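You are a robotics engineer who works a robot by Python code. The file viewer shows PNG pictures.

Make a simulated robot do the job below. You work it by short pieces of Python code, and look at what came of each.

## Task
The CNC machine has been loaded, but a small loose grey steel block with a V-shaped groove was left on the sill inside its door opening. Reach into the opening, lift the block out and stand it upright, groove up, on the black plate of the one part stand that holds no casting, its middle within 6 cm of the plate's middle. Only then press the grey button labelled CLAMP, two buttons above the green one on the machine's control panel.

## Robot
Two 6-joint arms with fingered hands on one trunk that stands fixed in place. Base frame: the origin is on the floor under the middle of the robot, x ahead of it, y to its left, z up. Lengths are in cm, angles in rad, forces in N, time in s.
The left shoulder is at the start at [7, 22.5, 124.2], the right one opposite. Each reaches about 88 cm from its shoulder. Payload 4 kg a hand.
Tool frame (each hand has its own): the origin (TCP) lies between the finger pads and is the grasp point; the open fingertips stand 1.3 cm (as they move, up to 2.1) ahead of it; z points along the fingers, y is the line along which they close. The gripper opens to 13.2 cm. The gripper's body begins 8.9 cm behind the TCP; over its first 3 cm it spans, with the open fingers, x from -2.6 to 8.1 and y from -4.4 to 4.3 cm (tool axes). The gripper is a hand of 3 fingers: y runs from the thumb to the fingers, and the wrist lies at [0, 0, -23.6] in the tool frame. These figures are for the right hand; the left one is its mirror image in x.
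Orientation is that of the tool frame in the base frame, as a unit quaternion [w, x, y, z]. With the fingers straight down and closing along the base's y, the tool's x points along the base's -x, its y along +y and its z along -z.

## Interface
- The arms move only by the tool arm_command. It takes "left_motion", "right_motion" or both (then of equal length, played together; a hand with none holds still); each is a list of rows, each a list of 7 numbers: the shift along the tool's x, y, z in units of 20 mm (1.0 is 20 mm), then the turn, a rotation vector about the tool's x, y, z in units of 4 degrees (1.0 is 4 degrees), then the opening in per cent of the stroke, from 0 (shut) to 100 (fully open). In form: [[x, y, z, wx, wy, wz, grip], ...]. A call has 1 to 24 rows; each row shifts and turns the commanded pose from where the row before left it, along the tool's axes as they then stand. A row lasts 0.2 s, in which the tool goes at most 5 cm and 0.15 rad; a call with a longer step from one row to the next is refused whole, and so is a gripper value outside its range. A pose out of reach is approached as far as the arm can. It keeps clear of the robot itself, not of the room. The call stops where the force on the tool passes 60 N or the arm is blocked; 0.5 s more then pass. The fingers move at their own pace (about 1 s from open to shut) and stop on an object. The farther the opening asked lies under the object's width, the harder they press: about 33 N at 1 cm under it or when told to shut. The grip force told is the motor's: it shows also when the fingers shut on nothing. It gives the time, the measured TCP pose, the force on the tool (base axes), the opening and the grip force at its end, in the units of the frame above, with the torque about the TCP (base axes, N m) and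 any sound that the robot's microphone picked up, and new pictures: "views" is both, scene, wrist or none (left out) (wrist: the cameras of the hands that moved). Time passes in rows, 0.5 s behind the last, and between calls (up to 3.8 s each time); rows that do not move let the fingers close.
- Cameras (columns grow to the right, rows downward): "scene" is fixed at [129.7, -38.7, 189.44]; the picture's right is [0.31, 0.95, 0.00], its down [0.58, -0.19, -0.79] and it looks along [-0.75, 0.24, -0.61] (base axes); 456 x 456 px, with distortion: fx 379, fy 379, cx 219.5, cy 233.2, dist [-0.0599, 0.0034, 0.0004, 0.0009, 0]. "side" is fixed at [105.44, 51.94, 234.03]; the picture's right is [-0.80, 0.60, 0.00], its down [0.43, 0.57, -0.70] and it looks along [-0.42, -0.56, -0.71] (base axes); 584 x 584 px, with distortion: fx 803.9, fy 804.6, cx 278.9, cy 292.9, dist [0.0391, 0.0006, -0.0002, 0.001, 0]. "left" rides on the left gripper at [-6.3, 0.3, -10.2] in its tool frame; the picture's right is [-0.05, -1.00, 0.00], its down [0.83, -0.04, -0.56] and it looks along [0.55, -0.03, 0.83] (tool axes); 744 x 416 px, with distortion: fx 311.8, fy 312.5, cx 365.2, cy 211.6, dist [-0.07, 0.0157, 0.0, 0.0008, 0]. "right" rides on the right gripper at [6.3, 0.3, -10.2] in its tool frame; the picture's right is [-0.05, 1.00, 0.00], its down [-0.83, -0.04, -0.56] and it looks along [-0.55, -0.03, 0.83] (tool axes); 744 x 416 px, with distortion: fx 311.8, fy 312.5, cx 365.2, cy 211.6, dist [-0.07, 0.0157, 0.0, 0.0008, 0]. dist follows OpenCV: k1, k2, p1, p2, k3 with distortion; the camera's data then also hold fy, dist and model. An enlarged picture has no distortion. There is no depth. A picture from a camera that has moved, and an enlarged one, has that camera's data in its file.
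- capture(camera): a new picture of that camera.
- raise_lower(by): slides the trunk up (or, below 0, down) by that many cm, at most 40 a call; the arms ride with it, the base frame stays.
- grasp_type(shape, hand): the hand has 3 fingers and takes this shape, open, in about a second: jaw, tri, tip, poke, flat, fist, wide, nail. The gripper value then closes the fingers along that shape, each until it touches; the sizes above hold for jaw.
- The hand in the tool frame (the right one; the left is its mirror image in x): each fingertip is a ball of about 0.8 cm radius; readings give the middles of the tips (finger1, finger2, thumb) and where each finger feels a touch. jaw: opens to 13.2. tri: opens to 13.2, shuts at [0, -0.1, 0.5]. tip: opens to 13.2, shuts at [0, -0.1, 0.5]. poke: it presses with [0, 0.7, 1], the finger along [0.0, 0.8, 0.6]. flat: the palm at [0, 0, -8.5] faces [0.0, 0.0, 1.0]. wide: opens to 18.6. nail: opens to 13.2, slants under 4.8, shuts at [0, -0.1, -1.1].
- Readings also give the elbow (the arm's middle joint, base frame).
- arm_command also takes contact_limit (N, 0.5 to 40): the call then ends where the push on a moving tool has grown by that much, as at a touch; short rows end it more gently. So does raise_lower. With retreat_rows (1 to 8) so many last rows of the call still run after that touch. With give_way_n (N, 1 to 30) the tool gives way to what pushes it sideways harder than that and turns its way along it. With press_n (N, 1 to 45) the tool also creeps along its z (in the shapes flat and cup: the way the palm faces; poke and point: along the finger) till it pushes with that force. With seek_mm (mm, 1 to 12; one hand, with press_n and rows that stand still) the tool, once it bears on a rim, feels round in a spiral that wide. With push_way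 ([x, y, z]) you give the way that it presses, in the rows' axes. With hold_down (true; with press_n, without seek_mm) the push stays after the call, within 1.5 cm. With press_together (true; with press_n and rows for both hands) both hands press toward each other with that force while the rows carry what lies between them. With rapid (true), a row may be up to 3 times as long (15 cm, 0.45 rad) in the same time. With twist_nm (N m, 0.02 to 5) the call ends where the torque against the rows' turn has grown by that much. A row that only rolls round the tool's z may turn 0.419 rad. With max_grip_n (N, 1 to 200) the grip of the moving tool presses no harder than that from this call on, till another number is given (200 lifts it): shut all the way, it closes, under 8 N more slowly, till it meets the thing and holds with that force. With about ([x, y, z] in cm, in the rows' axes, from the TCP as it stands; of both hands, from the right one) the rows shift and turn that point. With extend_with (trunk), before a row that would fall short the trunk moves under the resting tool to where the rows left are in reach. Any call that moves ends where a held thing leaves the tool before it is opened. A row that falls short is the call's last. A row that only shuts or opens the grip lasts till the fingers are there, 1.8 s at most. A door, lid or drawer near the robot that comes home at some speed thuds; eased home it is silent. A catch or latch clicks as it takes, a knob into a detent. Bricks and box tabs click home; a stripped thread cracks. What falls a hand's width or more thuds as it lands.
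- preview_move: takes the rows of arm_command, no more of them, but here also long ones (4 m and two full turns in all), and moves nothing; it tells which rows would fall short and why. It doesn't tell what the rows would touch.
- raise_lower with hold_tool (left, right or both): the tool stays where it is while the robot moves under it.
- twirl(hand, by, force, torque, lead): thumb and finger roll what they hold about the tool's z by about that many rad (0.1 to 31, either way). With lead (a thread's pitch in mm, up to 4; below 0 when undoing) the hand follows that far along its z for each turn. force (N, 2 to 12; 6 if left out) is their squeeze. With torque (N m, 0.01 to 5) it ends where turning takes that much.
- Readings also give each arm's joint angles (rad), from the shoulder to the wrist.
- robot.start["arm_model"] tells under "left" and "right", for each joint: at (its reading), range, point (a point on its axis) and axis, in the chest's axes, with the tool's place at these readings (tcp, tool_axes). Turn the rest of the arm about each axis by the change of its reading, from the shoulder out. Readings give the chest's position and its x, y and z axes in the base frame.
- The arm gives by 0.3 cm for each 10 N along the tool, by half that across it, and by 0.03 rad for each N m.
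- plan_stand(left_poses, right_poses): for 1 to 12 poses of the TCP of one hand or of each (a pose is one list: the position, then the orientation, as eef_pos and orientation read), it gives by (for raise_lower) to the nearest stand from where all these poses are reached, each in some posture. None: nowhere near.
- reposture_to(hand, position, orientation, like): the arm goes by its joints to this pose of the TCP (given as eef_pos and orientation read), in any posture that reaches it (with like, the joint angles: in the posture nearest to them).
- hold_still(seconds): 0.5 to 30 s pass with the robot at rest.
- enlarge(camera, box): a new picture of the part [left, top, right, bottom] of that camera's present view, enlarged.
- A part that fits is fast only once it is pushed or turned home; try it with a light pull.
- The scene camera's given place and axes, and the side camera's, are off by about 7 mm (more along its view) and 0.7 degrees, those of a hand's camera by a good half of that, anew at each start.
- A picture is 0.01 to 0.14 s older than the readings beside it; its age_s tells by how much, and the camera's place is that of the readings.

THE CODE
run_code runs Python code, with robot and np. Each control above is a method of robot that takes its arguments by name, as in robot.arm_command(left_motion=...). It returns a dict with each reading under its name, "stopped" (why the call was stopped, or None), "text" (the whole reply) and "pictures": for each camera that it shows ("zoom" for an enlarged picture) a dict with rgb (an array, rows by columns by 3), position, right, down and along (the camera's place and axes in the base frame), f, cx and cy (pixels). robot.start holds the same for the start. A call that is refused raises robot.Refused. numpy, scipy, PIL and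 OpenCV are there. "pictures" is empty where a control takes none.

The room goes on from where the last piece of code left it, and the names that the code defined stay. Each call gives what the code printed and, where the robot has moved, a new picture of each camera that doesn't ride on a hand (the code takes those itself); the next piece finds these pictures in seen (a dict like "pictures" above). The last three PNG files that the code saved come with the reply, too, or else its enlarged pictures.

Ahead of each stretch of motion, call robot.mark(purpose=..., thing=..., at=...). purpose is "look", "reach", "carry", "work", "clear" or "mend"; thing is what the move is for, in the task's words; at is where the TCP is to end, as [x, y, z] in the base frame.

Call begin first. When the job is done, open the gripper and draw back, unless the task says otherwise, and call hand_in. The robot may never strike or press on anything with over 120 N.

Request:
begin()

```text
The code runs in /workdir/runs/start0.
time_s: 0.0
left_eef_pos: [54.9, 22.49, 137.96]
left_orientation: [-0.001, 0.001, 1.0, 0.0]
left_contact_force: [-0.9, 0.5, 0.9]
left_ft_torque: [0.01, -0.01, 0.01]
left_opening: 13.17
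left_gripper_force: 0.0
left_shape: jaw
left_fingertips: [[-1.2, 7.39, 0.5], [1.22, 7.35, 0.43], [0.06, -7.52, 0.37]]
left_joint angles: [2.78, 0.0, 0.0, 1.011, 0.0, -1.754, 1.571]
left_elbow: [21.35, 22.3, 153.22]
right_eef_pos: [54.69, -22.44, 124.11]
right_orientation: [-0.002, 0.001, 1.0, 0.0]
right_contact_force: [0.0, -0.1, -0.3]
right_ft_torque: [0.01, 0.05, 0.05]
right_opening: 13.23
right_gripper_force: 0.0
right_shape: jaw
right_fingertips: [[1.18, 7.41, 0.48], [-1.2, 7.43, 0.55], [-0.04, -7.53, 0.32]]
right_joint angles: [2.808, 0.0, 0.0, 1.489, 0.0, -1.304, -1.571]
right_elbow: [20.42, -22.4, 153.63]
trunk travel left (down, up): [-77.5, 6.5]
chest position: [2.4, 0.1, 124.2]
chest axes: [[0.9998, 0.0, -0.0191], [0.0, 1.0, 0.0], [0.0191, 0.0, 0.9998]]
at 0 s; pictures: scene, side
```

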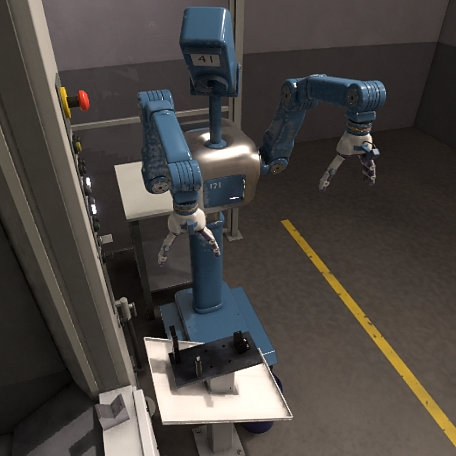

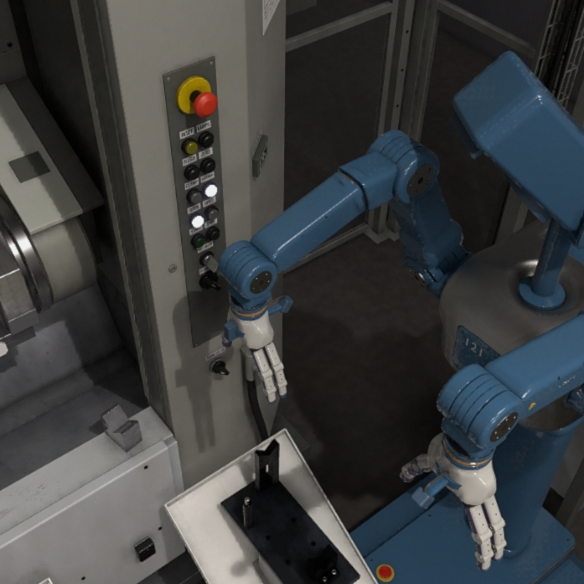

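```python
from PIL import Image
import cv2
def sv(p,name,scale=1):
    im=Image.fromarray(np.asarray(p['rgb']).astype(np.uint8))
    if scale!=1: im=im.resize((int(im.width*scale),int(im.height*scale)),Image.LANCZOS)
    im.save(name)
print(robot.start.keys())
print(robot.start['arm_model'])
print({k:{a:b for a,b in v.items() if a!='rgb'} for k,v in robot.start['pictures'].items()})
z1=robot.enlarge(camera='side',box=[150,50,270,310])
z2=robot.enlarge(camera='side',box=[70,380,180,490])
z3=robot.enlarge(camera='scene',box=[70,370,170,456])
for z in (z1,z2,z3):
    print({a:b for a,b in z['pictures']['zoom'].items() if a!='rgb'}, z['pictures']['zoom']['rgb'].shape)
```

```text
dict_keys(['stopped', 'text', 'time_s', 'left_eef_pos', 'left_orientation', 'left_contact_force', 'left_ft_torque', 'left_opening', 'left_gripper_force', 'left_shape', 'left_fingertips', 'left_joint angles', 'left_elbow', 'right_eef_pos', 'right_orientation', 'right_contact_force', 'right_ft_torque', 'right_opening', 'right_gripper_force', 'right_shape', 'right_fingertips', 'right_joint angles', 'right_elbow', 'trunk travel left (down, up)', 'chest position', 'chest axes', 'pictures', 'arm_model'])
{'left': {'at': [2.78048, 0.0, 0.0, 1.00967, 0.0, -1.75353, 1.5708], 'range': [[-1.15192, 2.96706], [-0.40143, 2.56563], [0.0, 0.0], [0.03491, 2.51327], [-2.86234, 2.86234], [-2.00713, 2.00713], [-3.00197, 3.00197]], 'point': [[4.62, 15.5, 0.13], [4.62, 22.5, 0.13], [7.87, 22.5, 9.25], [18.27, 22.5, 29.52], [27.53, 22.5, 34.65], [48.6, 22.5, 39.34], [48.8, 22.5, 33.85]], 'axis': [[0.0, -1.0, 0.0], [-0.9421, 0.0, 0.3354], [0.0, 0.0, 0.0], [0.0, 1.0, -0.0001], [-0.9761, 0.0, -0.2173], [0.0, -1.0, 0.0], [-0.0364, 0.0, 0.9993]], 'slides': [False, False, False, False, False, False, False], 'tcp': [49.46, 22.5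, 15.72], 'tool_axes': [[-0.9993, 0.0, -0.0364], [0.0, 1.0, 0.0], [0.0364, 0.0, -0.9993]]}, 'right': {'at': [2.80893, 0.0, 0.0, 1.48789, 0.0, -1.30341, -1.5708], 'range': [[-1.15192, 2.96706], [-0.40143, 2.56563], [0.0, 0.0], [0.03491, 2.51327], [-2.86234, 2.86234], [-2.00713, 2.00713], [-3.00197, 3.00197]], 'point': [[4.62, -15.5, 0.13], [4.62, -22.5, 0.13], [7.6, -22.5, 9.34], [17.42, -22.5, 29.89], [28.0, -22.5, 30.49], [49.01, -22.5, 25.56], [49.21, -22.5, 20.06]], 'axis': [[0.0, -1.0, 0.0], [0.9513, 0.0, -0.3083], [0.0, 0.0, 0.0], [0.0, 1.0, 0.0], [0.9735, 0.0, -0.2285], [0.0, -1.0, 0.0001], [0.0369, -0.0001, -0.9993]], 'slides': [False, False, False, False, False, False, False], 'tcp': [49.88, -22.5, 1.94], 'tool_axes': [[-0.9993, 0.0, -0.0369], [0.0, 1.0, -0.0001], [0.0369, -0.0001, -0.9993]]}}
{'scene': {'position': array([129.7 , -38.7 , 189.44]), 'right': array([0.3087, 0.9512, 0.    ]), 'down': array([ 0.5826, -0.1891, -0.7904]), 'along': array([-0.7518,  0.244 , -0.6125]), 'f': 379.0, 'cx': 219.5, 'cy': 233.2, 'fy': 379.0, 'dist': array([-0.0599,  0.0034,  0.0004,  0.0009,  0.    ]), 'model': 'radial', 'age_s': 0.096}, 'right': {'position': array([ 48.51, -22.15, 134.34]), 'right': array([5.030e-02, 9.987e-01, 2.000e-04]), 'down': array([ 0.8321, -0.042 ,  0.5531]), 'along': array([ 0.5524, -0.0277, -0.8331]), 'f': 311.8, 'cx': 365.2, 'cy': 211.6, 'fy': 312.5, 'dist': array([-0.07  ,  0.0157,  0.    ,  0.0008,  0.    ]), 'model': 'radial', 'age_s': 0.121}, 'left': {'position': array([ 61.16,  22.92, 148.07]), 'right': array([ 5.240e-02, -9.987e-01, -1.000e-04]), 'down': array([-0.8294, -0.0436,  0.5569]), 'along': array([-0.5562, -0.0291, -0.8305]), 'f': 311.8, 'cx': 365.2, 'cy': 211.6, 'fy': 312.5, 'dist': array([-0.07  ,  0.0157,  0.    ,  0.0008,  0.    ]),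 'model': 'radial', 'age_s': 0.126}, 'side': {'position': array([105.44,  51.94, 234.03]), 'right': array([-0.7984,  0.6021,  0.    ]), 'down': array([ 0.43  ,  0.5703, -0.6999]), 'along': array([-0.4214, -0.5588, -0.7143]), 'f': 803.9, 'cx': 278.9, 'cy': 292.9, 'fy': 804.6, 'dist': array([ 0.0391,  0.0006, -0.0002,  0.001 ,  0.    ]), 'model': 'radial', 'age_s': 0.113}}
{'position': array([105.44,  51.94, 234.03]), 'right': array([-0.7984,  0.6021,  0.    ]), 'down': array([ 0.43  ,  0.5703, -0.6999]), 'along': array([-0.4214, -0.5588, -0.7143]), 'f': 1813.9, 'cx': 447.2, 'cy': 545.4, 'age_s': 0.113} (584, 584, 3)
{'position': array([105.44,  51.94, 234.03]), 'right': array([-0.7984,  0.6021,  0.    ]), 'down': array([ 0.43  ,  0.5703, -0.6999]), 'along': array([-0.4214, -0.5588, -0.7143]), 'f': 4280.4, 'cx': 1109.6, 'cy': -462.2, 'age_s': 0.113} (584, 584, 3)
{'position': array([129.7 , -38.7 , 189.44]), 'right': array([0.3087, 0.9512, 0.    ]), 'down': array([ 0.5826, -0.1891, -0.7904]), 'along': array([-0.7518,  0.244 , -0.6125]), 'f': 1654.4, 'cx': 674.3, 'cy': -575.1, 'age_s': 0.096} (456, 456, 3)
at 0 s; pictures: 002_zoom.png, 003_zoom.png, 004_zoom.png
```

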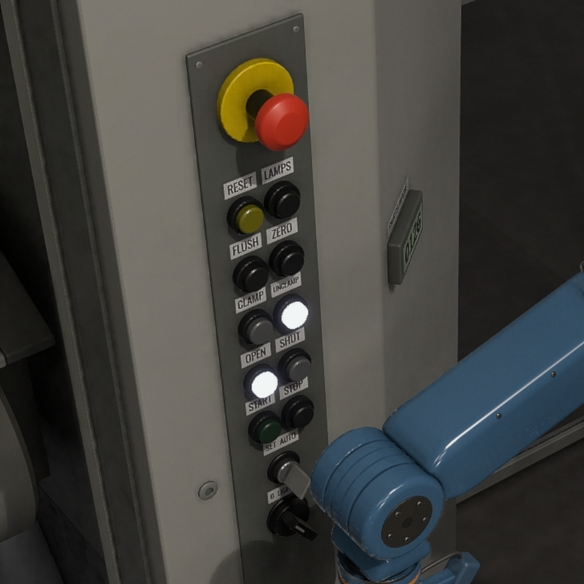

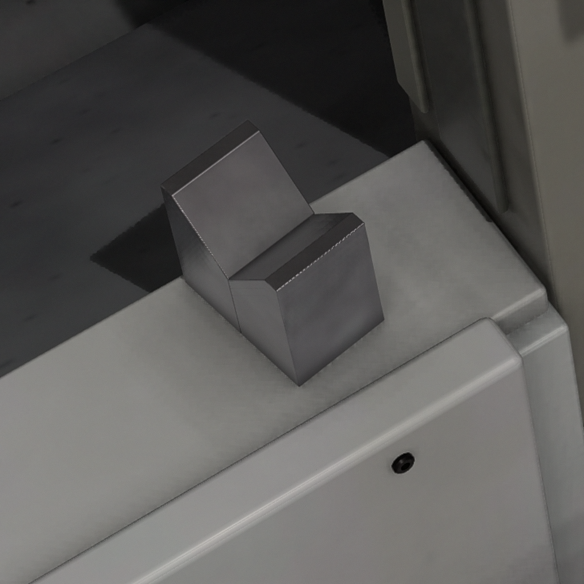

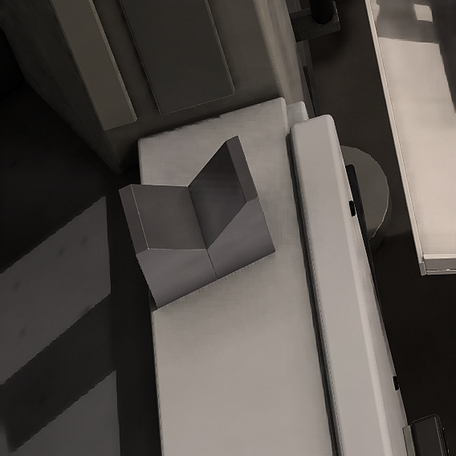

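```python
P0=robot.start['pictures']
Z={'panel':z1['pictures']['zoom'],'bside':z2['pictures']['zoom'],'bscene':z3['pictures']['zoom']}
sv(P0['left'],'l0.png',1.5); sv(P0['right'],'r0.png',1.5)
z4=robot.enlarge(camera='scene',box=[135,300,305,456]);Z['sscene']=z4['pictures']['zoom']; sv(Z['sscene'],'sscene.png',2)
```

```text
at 0 s; pictures: l0.png, r0.png, sscene.png
```

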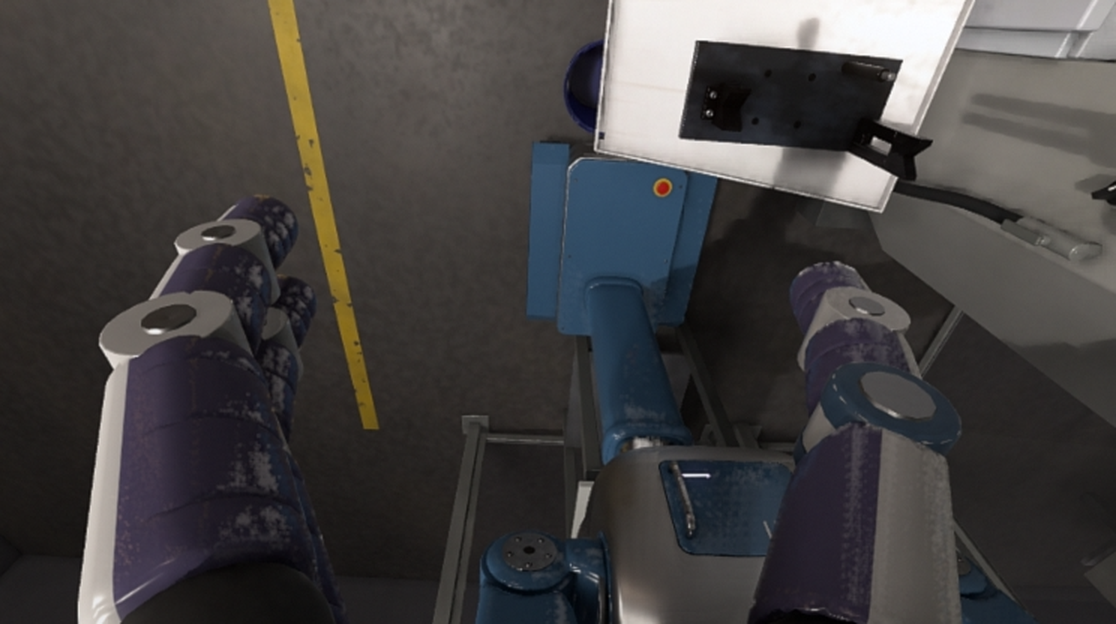

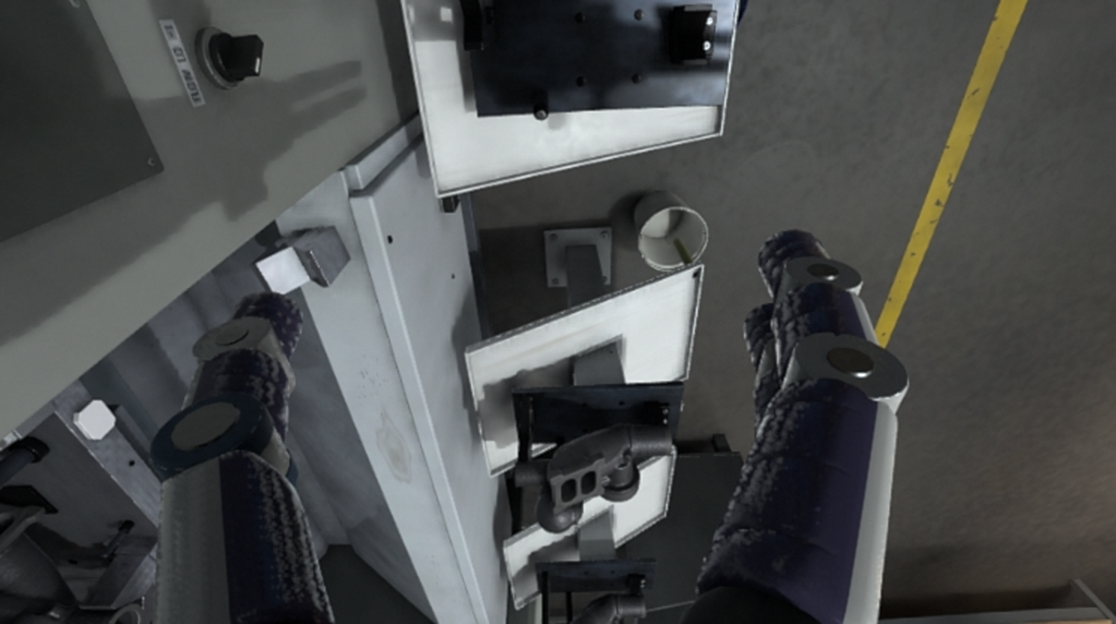

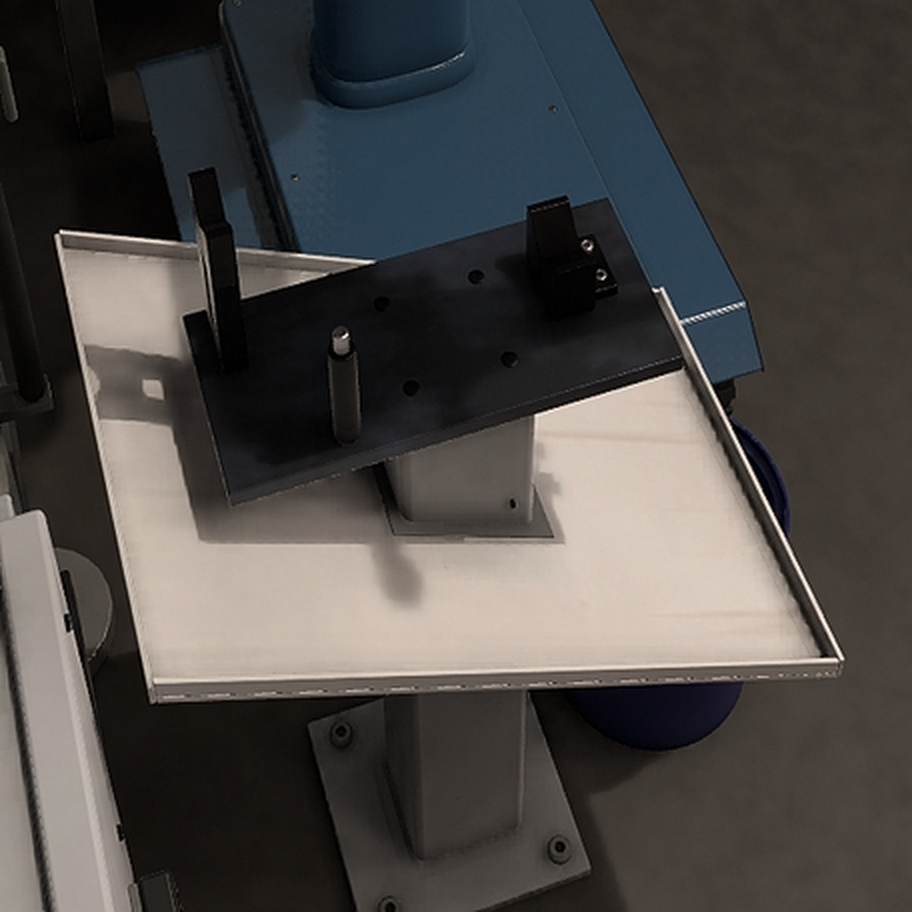

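```python
z=robot.enlarge(camera='side',box=[200,420,380,584]);Z['sside']=z['pictures']['zoom']; sv(Z['sside'],'sside.png',1.5)
z=robot.enlarge(camera='right',box=[150,120,270,220]);Z['bright']=z['pictures']['zoom']; sv(Z['bright'],'bright.png',1)
z=robot.enlarge(camera='right',box=[260,0,510,140]);Z['sright']=z['pictures']['zoom']; sv(Z['sright'],'sright.png',1)
for k in ['sside','bright','sright']: print(k,{a:b for a,b in Z[k].items() if a!='rgb'},Z[k]['rgb'].shape)
```

```text
sside {'position': array([105.44,  51.94, 234.03]), 'right': array([-0.7984,  0.6021,  0.    ]), 'down': array([ 0.43  ,  0.5703, -0.6999]), 'along': array([-0.4214, -0.5588, -0.7143]), 'f': 2612.0, 'cx': 256.0, 'cy': -384.2, 'age_s': 0.113} (584, 584, 3)
bright {'position': array([ 48.51, -22.15, 134.34]), 'right': array([5.030e-02, 9.987e-01, 2.000e-04]), 'down': array([ 0.8321, -0.042 ,  0.5531]), 'along': array([ 0.5524, -0.0277, -0.8331]), 'f': 1253.5, 'cx': 1014.6, 'cy': 381.8, 'age_s': 0.121} (417, 744, 3)
sright {'position': array([ 48.51, -22.15, 134.34]), 'right': array([5.030e-02, 9.987e-01, 2.000e-04]), 'down': array([ 0.8321, -0.042 ,  0.5531]), 'along': array([ 0.5524, -0.0277, -0.8331]), 'f': 873.8, 'cx': 313.7, 'cy': 617.6, 'age_s': 0.121} (417, 744, 3)
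at 0 s; pictures: sside.png, bright.png, sright.png
```

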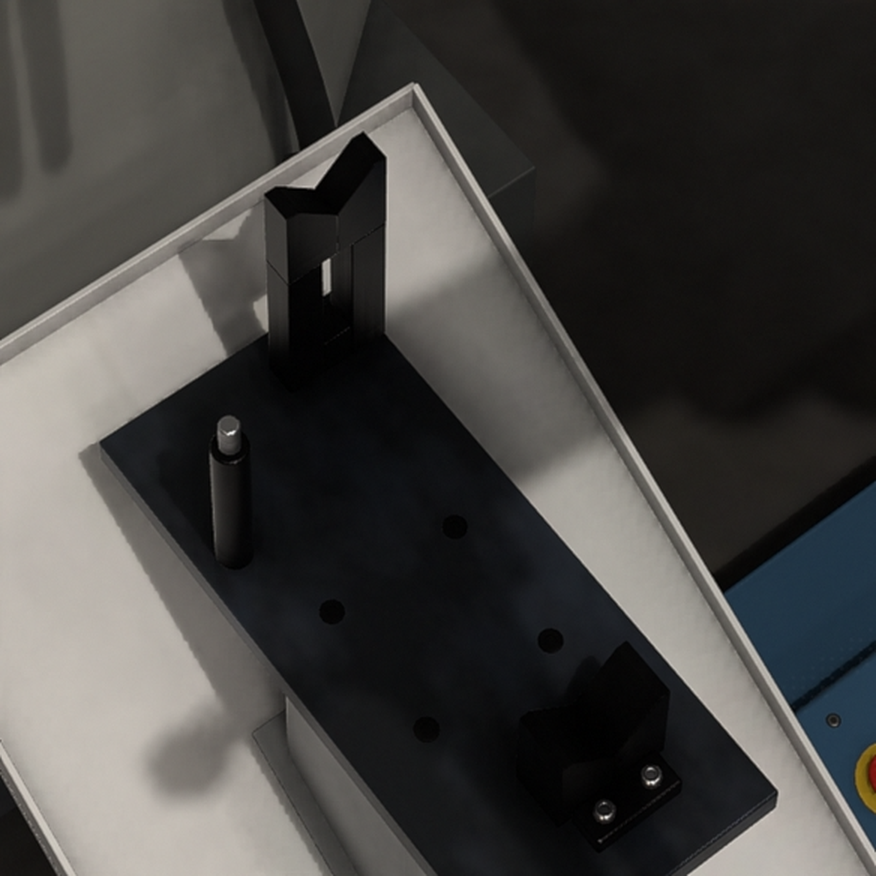

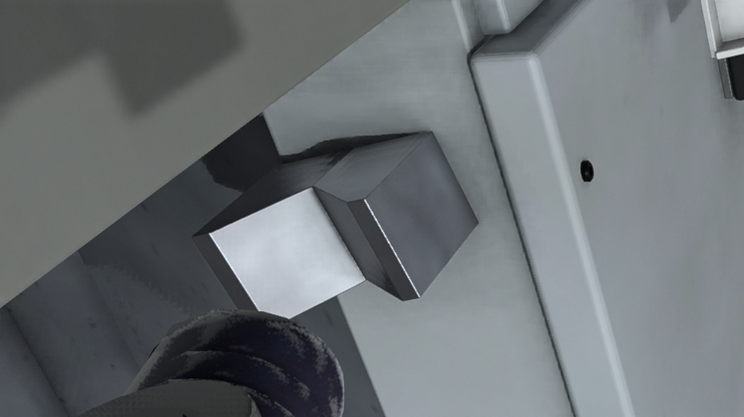

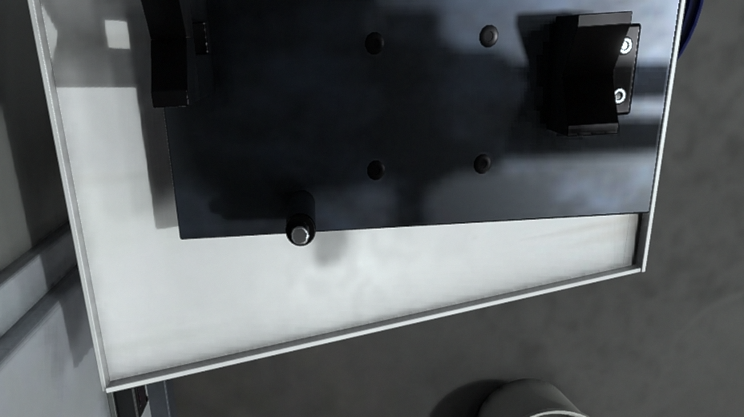

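```python
def ray(p,uv,scale=1):
    u,v=uv
    u=(u+0.5)/scale-0.5; v=(v+0.5)/scale-0.5
    f=p['f']; fy=p.get('fy',f)
    if 'dist' in p and p['dist'] is not None:
        K=np.array([[f,0,p['cx']],[0,fy,p['cy']],[0,0,1.]])
        x,y=cv2.undistortPoints(np.array([[[u,v]]],float),K,np.array(p['dist'],float))[0,0]
    else: x,y=(u-p['cx'])/f,(v-p['cy'])/fy
    d=np.array(p['along'])+x*np.array(p['right'])+y*np.array(p['down'])
    return np.array(p['position'],float),d/np.linalg.norm(d)
def tri(rs):
    A=np.zeros((3,3));b=np.zeros(3)
    for o,d in rs:
        M=np.eye(3)-np.outer(d,d);A+=M;b+=M@o
    X=np.linalg.solve(A,b)
    return X,[round(float(np.linalg.norm(np.cross(X-o,d))),2) for o,d in rs]
def onz(r,z):
    o,d=r;return o+d*(z-o[2])/d[2]
def proj(p,X):
    q=np.array(X)-np.array(p['position']);x=q@p['right']/(q@p['along']);y=q@p['down']/(q@p['along'])
    if 'dist' in p and p['dist'] is not None:
        k1,k2,p1,p2,k3=p['dist'];r2=x*x+y*y;k=1+k1*r2+k2*r2*r2+k3*r2**3
        x,y=x*k+2*p1*x*y+p2*(r2+2*x*x),y*k+p1*(r2+2*y*y)+2*p2*x*y
    return np.array([p['cx']+p['f']*x,p['cy']+p.get('fy',p['f'])*y])
np.set_printoptions(precision=2,suppress=True,linewidth=160)
B={'n_top_o_+x':dict(bside=(277,291),bscene=(257,199),bright=(420,298)),
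'n_top_o_-x':dict(bside=(365,223),bscene=(238,137),bright=(363,199)),
'groove+x':dict(bside=(228,279),bscene=(207,248),bright=(366,280)),
'groove-x':dict(bside=(314,213),bscene=(188,186),bright=(313,187)),
'f_top_o_-x':dict(bside=(249,120),bscene=(119,188),bright=(193,236)),
'f_top_o_+x':dict(bside=(161,186),bscene=(136,252)),
'n_bot_+x':dict(bside=(300,385),bscene=(275,251),bright=(479,223)),
'n_bot_-x':dict(bside=(384,319),bright=(431,131)),
'f_bot_+x':dict(bside=(183,279),bscene=(157,308)),
'screw':dict(bside=(403,463),bright=(586,170)),
'sillcorner':dict(bside=(424,141),bscene=(138,139)),
}
for k,v in B.items():
    print(k,*tri([ray(Z[c],uv) for c,uv in v.items()]), '| fixed only', tri([ray(Z[c],uv) for c,uv in v.items() if c!='bright'])[0] if 'bscene' in v else '')
S={'h1':dict(sscene=(381,302),sside=(455,526),sright=(374,43)),
'h2':dict(sscene=(476,276),sside=(550,640),sright=(489,36)),
'h3':dict(sscene=(411,387),sside=(332,611),sright=(375,170)),
'h4':dict(sscene=(509,359),sside=(427,729),sright=(482,163)),
'c+x-y':dict(sscene=(229,497),sside=(100,441),sright=(181,238)),
'c-x+y':dict(sscene=(607,198),sside=(776,793)),
'pin':dict(sscene=(340,333),sside=(228,425),sright=(300,236)),
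'tallV_-x':dict(sscene=(203,170),sside=(374,143)),
'tallV_+x':dict(sscene=(218,228),sside=(277,204),sright=(170,104)),
'lowV_-x':dict(sscene=(548,200),sside=(647,668)),
'traycorner':dict(sscene=(58,232),sside=(415,85)),
}
sc=dict(sscene=2,sside=1.5,sright=1)
for k,v in S.items():
    print(k,*tri([ray(Z[c],uv,sc[c]) for c,uv in v.items()]),'| fixed only', tri([ray(Z[c],uv,sc[c]) for c,uv in v.items() if c!='sright'])[0])
z=robot.enlarge(camera='scene',box=[40,70,150,260]);Z['pscene']=z['pictures']['zoom']; sv(Z['pscene'],'pscene.png',2)
z=robot.enlarge(camera='side',box=[165,160,245,260]);Z['pside2']=z['pictures']['zoom']; sv(Z['pside2'],'pside2.png',1.5)
```

```text
n_top_o_+x [ 72.78 -47.47  89.55] [0.22, 0.29, 0.3] | fixed only [ 72.69 -47.4   89.27]
n_top_o_-x [ 68.3  -48.2   89.57] [0.23, 0.38, 0.38] | fixed only [ 68.23 -48.09  89.31]
groove+x [ 73.37 -51.08  86.75] [0.12, 0.33, 0.34] | fixed only [ 73.41 -50.92  86.69]
groove-x [ 68.95 -51.84  86.73] [0.17, 0.34, 0.31] | fixed only [ 68.94 -51.72  86.58]
f_top_o_-x [ 69.51 -55.5   89.7 ] [0.16, 0.32, 0.28] | fixed only [ 69.48 -55.43  89.5 ]
f_top_o_+x [ 73.98 -54.63  89.6 ] [0.14, 0.14] | fixed only [ 73.98 -54.63  89.6 ]
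n_bot_+x [ 72.75 -47.41  82.81] [0.18, 0.33, 0.33] | fixed only [ 72.73 -47.28  82.66]
n_bot_-x [ 68.19 -48.3   82.86] [0.24, 0.24] | fixed only 
f_bot_+x [ 74.13 -54.71  82.87] [0.21, 0.21] | fixed only [ 74.13 -54.71  82.87]
screw [ 70.85 -42.52  81.61] [0.23, 0.23] | fixed only 
sillcorner [ 62.13 -55.17  82.38] [0.16, 0.16] | fixed only [ 62.13 -55.17  82.38]
h1 [ 48.83 -18.06  69.91] [0.21, 0.22, 0.41] | fixed only [ 48.74 -17.85  69.91]
h2 [ 48.83 -11.03  69.83] [0.21, 0.18, 0.38] | fixed only [ 48.77 -10.83  69.91]
h3 [ 55.86 -18.05  69.95] [0.24, 0.22, 0.43] | fixed only [ 55.8  -17.82  69.98]
h4 [ 55.81 -11.02  69.8 ] [0.24, 0.19, 0.41] | fixed only [ 55.76 -10.81  69.89]
c+x-y [ 59.47 -31.48  69.75] [0.3, 0.23, 0.37] | fixed only [ 59.41 -31.3   69.67]
c-x+y [45.21  0.59 69.65] [0.06, 0.06] | fixed only [45.21  0.59 69.65]
pin [ 57.71 -23.06  81.14] [0.18, 0.22, 0.35] | fixed only [ 57.59 -22.89  81.03]
tallV_-x [ 45.24 -28.74  84.59] [0.17, 0.17] | fixed only [ 45.24 -28.74  84.59]
tallV_+x [ 50.72 -28.9   85.13] [0.12, 0.28, 0.37] | fixed only [ 50.55 -28.75  84.93]
lowV_-x [48.04 -5.27 75.27] [0.04, 0.04] | fixed only [48.04 -5.27 75.27]
traycorner [ 35.33 -38.5   69.42] [0.13, 0.13] | fixed only [ 35.33 -38.5   69.42]
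at 0 s; pictures: pscene.png, pside2.png
```

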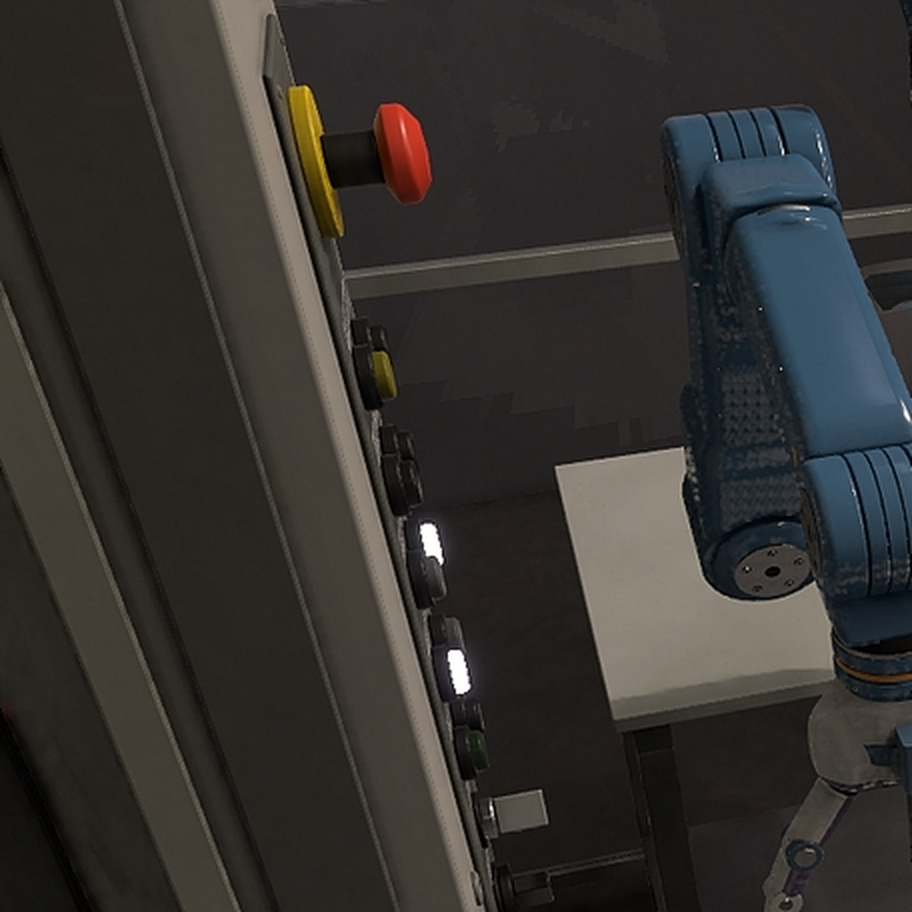

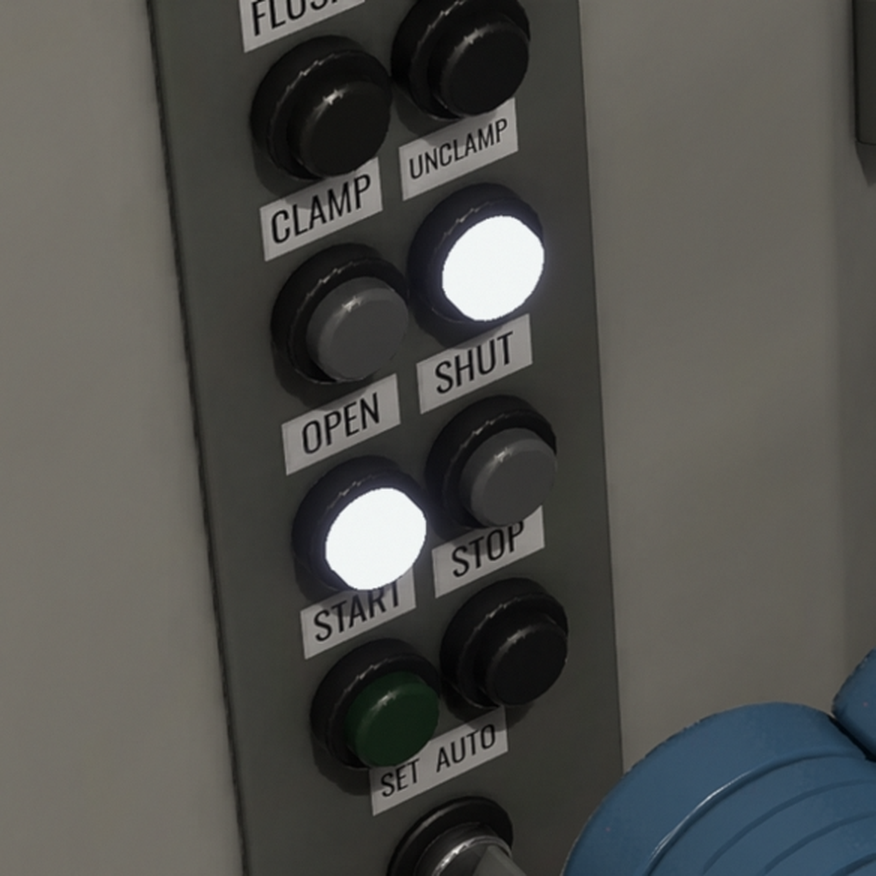

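```python
sc.update(pscene=2,pside2=1.5,panel=1)
Bt={'clamp':dict(pside2=(361,331),pscene=(438,580)),
'unclamp':dict(pside2=(495,270),pscene=(435,543)),
'open':dict(pside2=(378,541),pscene=(463,671)),
'start':dict(pside2=(396,722),pscene=(483,750)),
'reset':dict(panel=(250,219),pscene=(391,374)),
'estop':dict(panel=(284,124),pscene=(419,153)),
'paneltop+x':dict(panel=(187,54),pscene=(263,75)),
'paneltop-x':dict(panel=(301,12),pscene=(273,15)),
}
for k,v in Bt.items():
    print(k,*tri([ray(Z[c],uv,sc[c]) for c,uv in v.items()]))
z=robot.enlarge(camera='side',box=[0,0,300,300]);Z['m1']=z['pictures']['zoom']; sv(Z['m1'],'m1.png',1.5)
z=robot.enlarge(camera='side',box=[0,270,300,570]);Z['m2']=z['pictures']['zoom']; sv(Z['m2'],'m2.png',1.5)
z=robot.enlarge(camera='scene',box=[0,230,226,456]);Z['m3']=z['pictures']['zoom']; sv(Z['m3'],'m3.png',2)
```

```text
clamp [ 50.98 -44.19 145.42] [0.29, 0.29]
unclamp [ 47.84 -44.08 145.63] [0.21, 0.21]
open [ 51.13 -44.04 140.2 ] [0.25, 0.25]
start [ 51.13 -44.   135.31] [0.24, 0.24]
reset [ 51.06 -44.03 156.01] [0.28, 0.28]
estop [ 49.43 -40.93 164.91] [0.33, 0.33]
paneltop+x [ 53.68 -45.79 169.61] [0.25, 0.25]
paneltop-x [ 44.51 -45.66 169.61] [0.33, 0.33]
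at 0 s; pictures: m1.png, m2.png, m3.png
```

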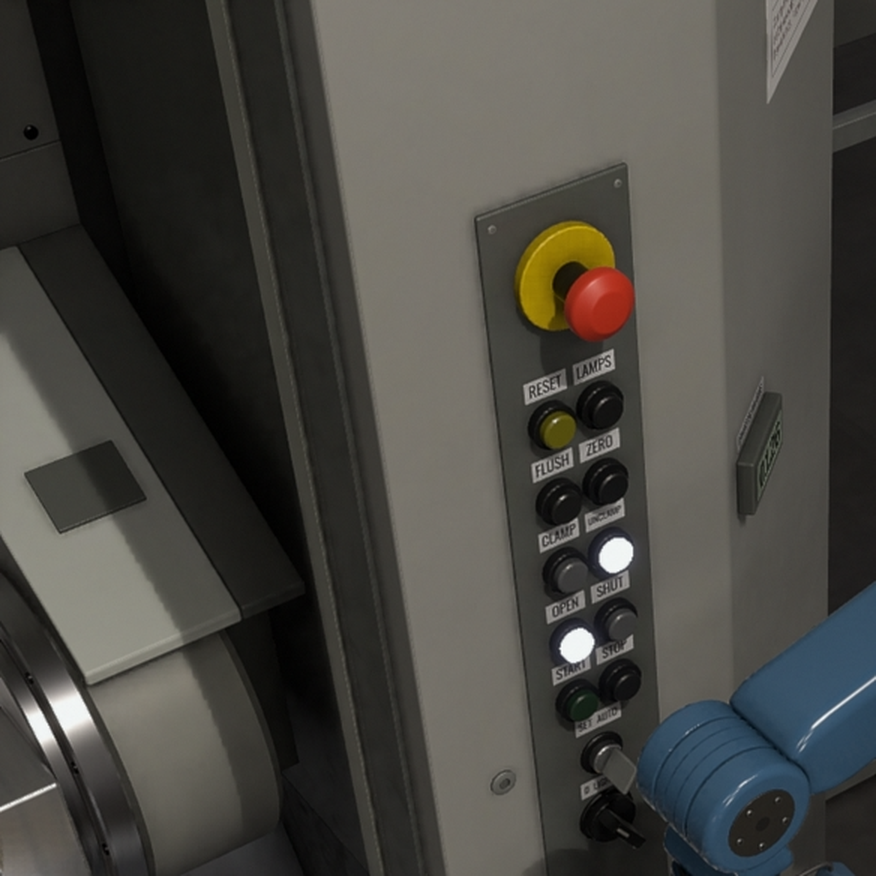

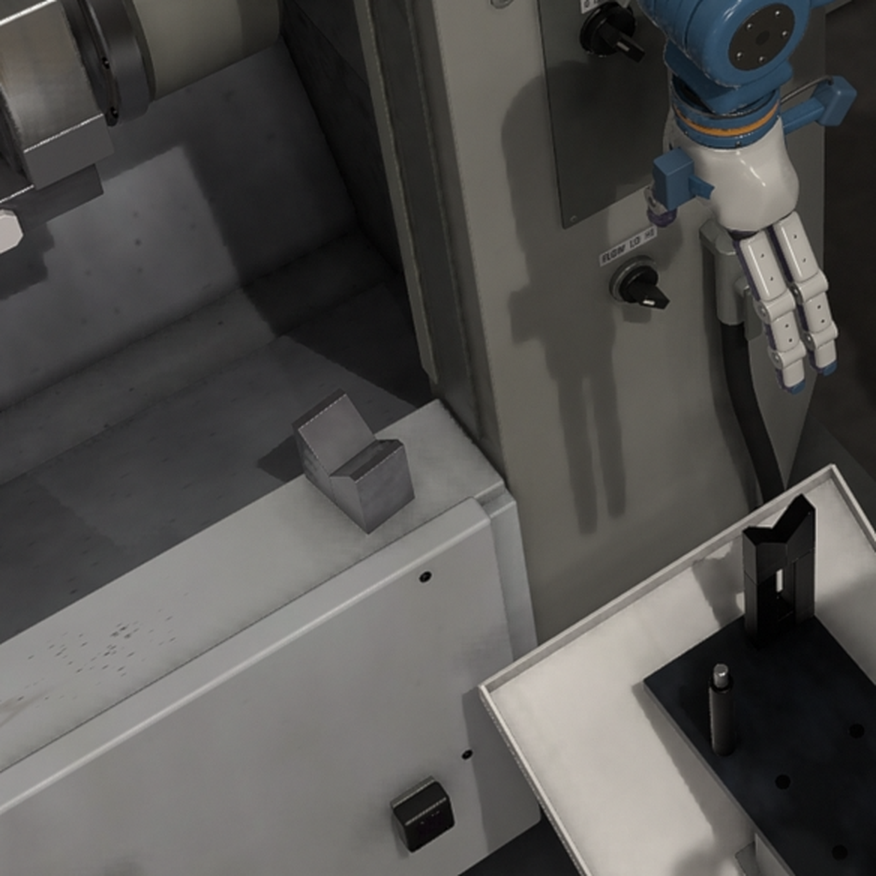

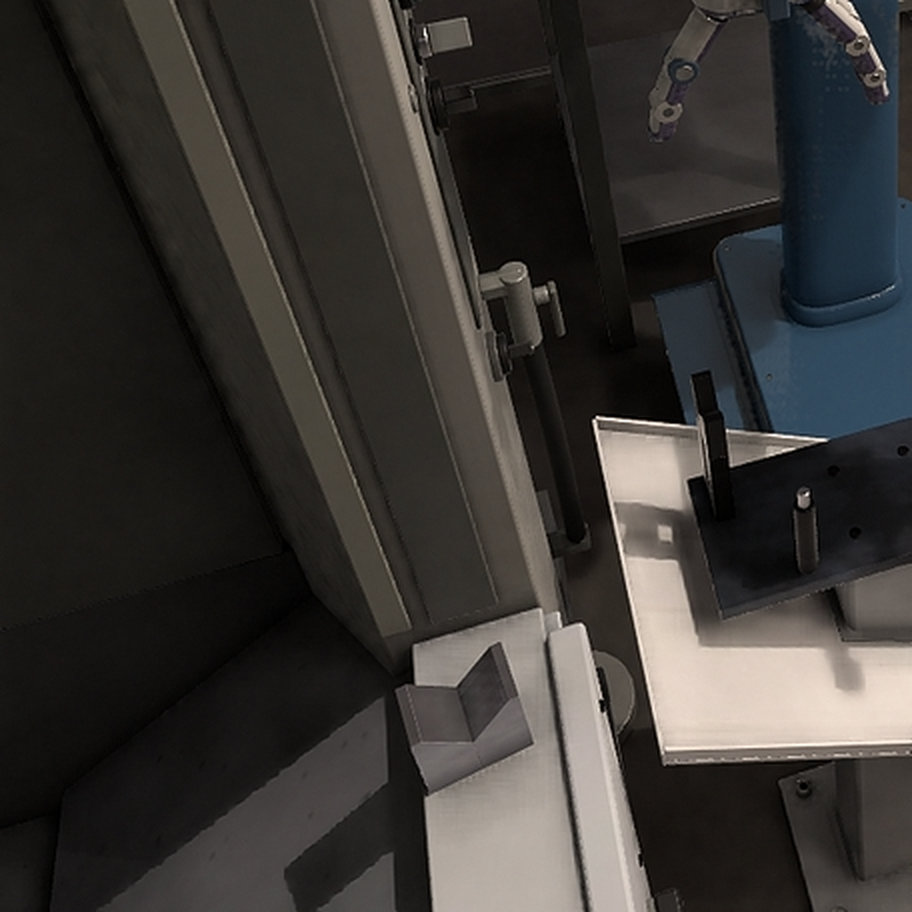

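```python
z=robot.enlarge(camera='side',box=[185,230,365,410]);Z['hside']=z['pictures']['zoom']; sv(Z['hside'],'hside.png',1.5)
z=robot.enlarge(camera='scene',box=[135,160,245,270]);Z['hscene']=z['pictures']['zoom']; sv(Z['hscene'],'hscene.png',2)
z=robot.enlarge(camera='scene',box=[295,80,410,195]);Z['lscene']=z['pictures']['zoom']; sv(Z['lscene'],'lscene.png',2)
sc.update(m1=1.5,m2=1.5,m3=2,hside=1.5,hscene=2,lscene=2,bside=1,bscene=1,bright=1)
def T(**v): return tri([ray(Z[c],uv,sc[c]) for c,uv in v.items()])
print('lip in',T(bside=(487,319),bscene=(293,123),bright=(473,54)))
print('lip out',T(bside=(520,359),bscene=(330,115),bright=(533,56)))
print('sill front',T(bside=(545,290),bscene=(282,99)))
print('flow knob tip',T(m2=(660,303),m3=(531,350)))
print('key tip',T(m1=(632,778),m3=(468,30)))
print('sel tip',T(m1=(637,838),m3=(474,98)))
```

```text
lip in (array([ 64.87, -45.13,  83.42]), [0.06, 0.29, 0.34])
lip out (array([ 64.98, -42.63,  83.44]), [0.2, 0.32, 0.36])
sill front (array([ 61.98, -45.53,  82.09]), [0.21, 0.21])
flow knob tip (array([ 48.67, -42.46,  96.93]), [0.28, 0.28])
key tip (array([ 49.39, -41.77, 129.83]), [0.25, 0.25])
sel tip (array([ 49.  , -42.36, 123.72]), [0.22, 0.22])
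at 0 s; pictures: hside.png, hscene.png, lscene.png
```

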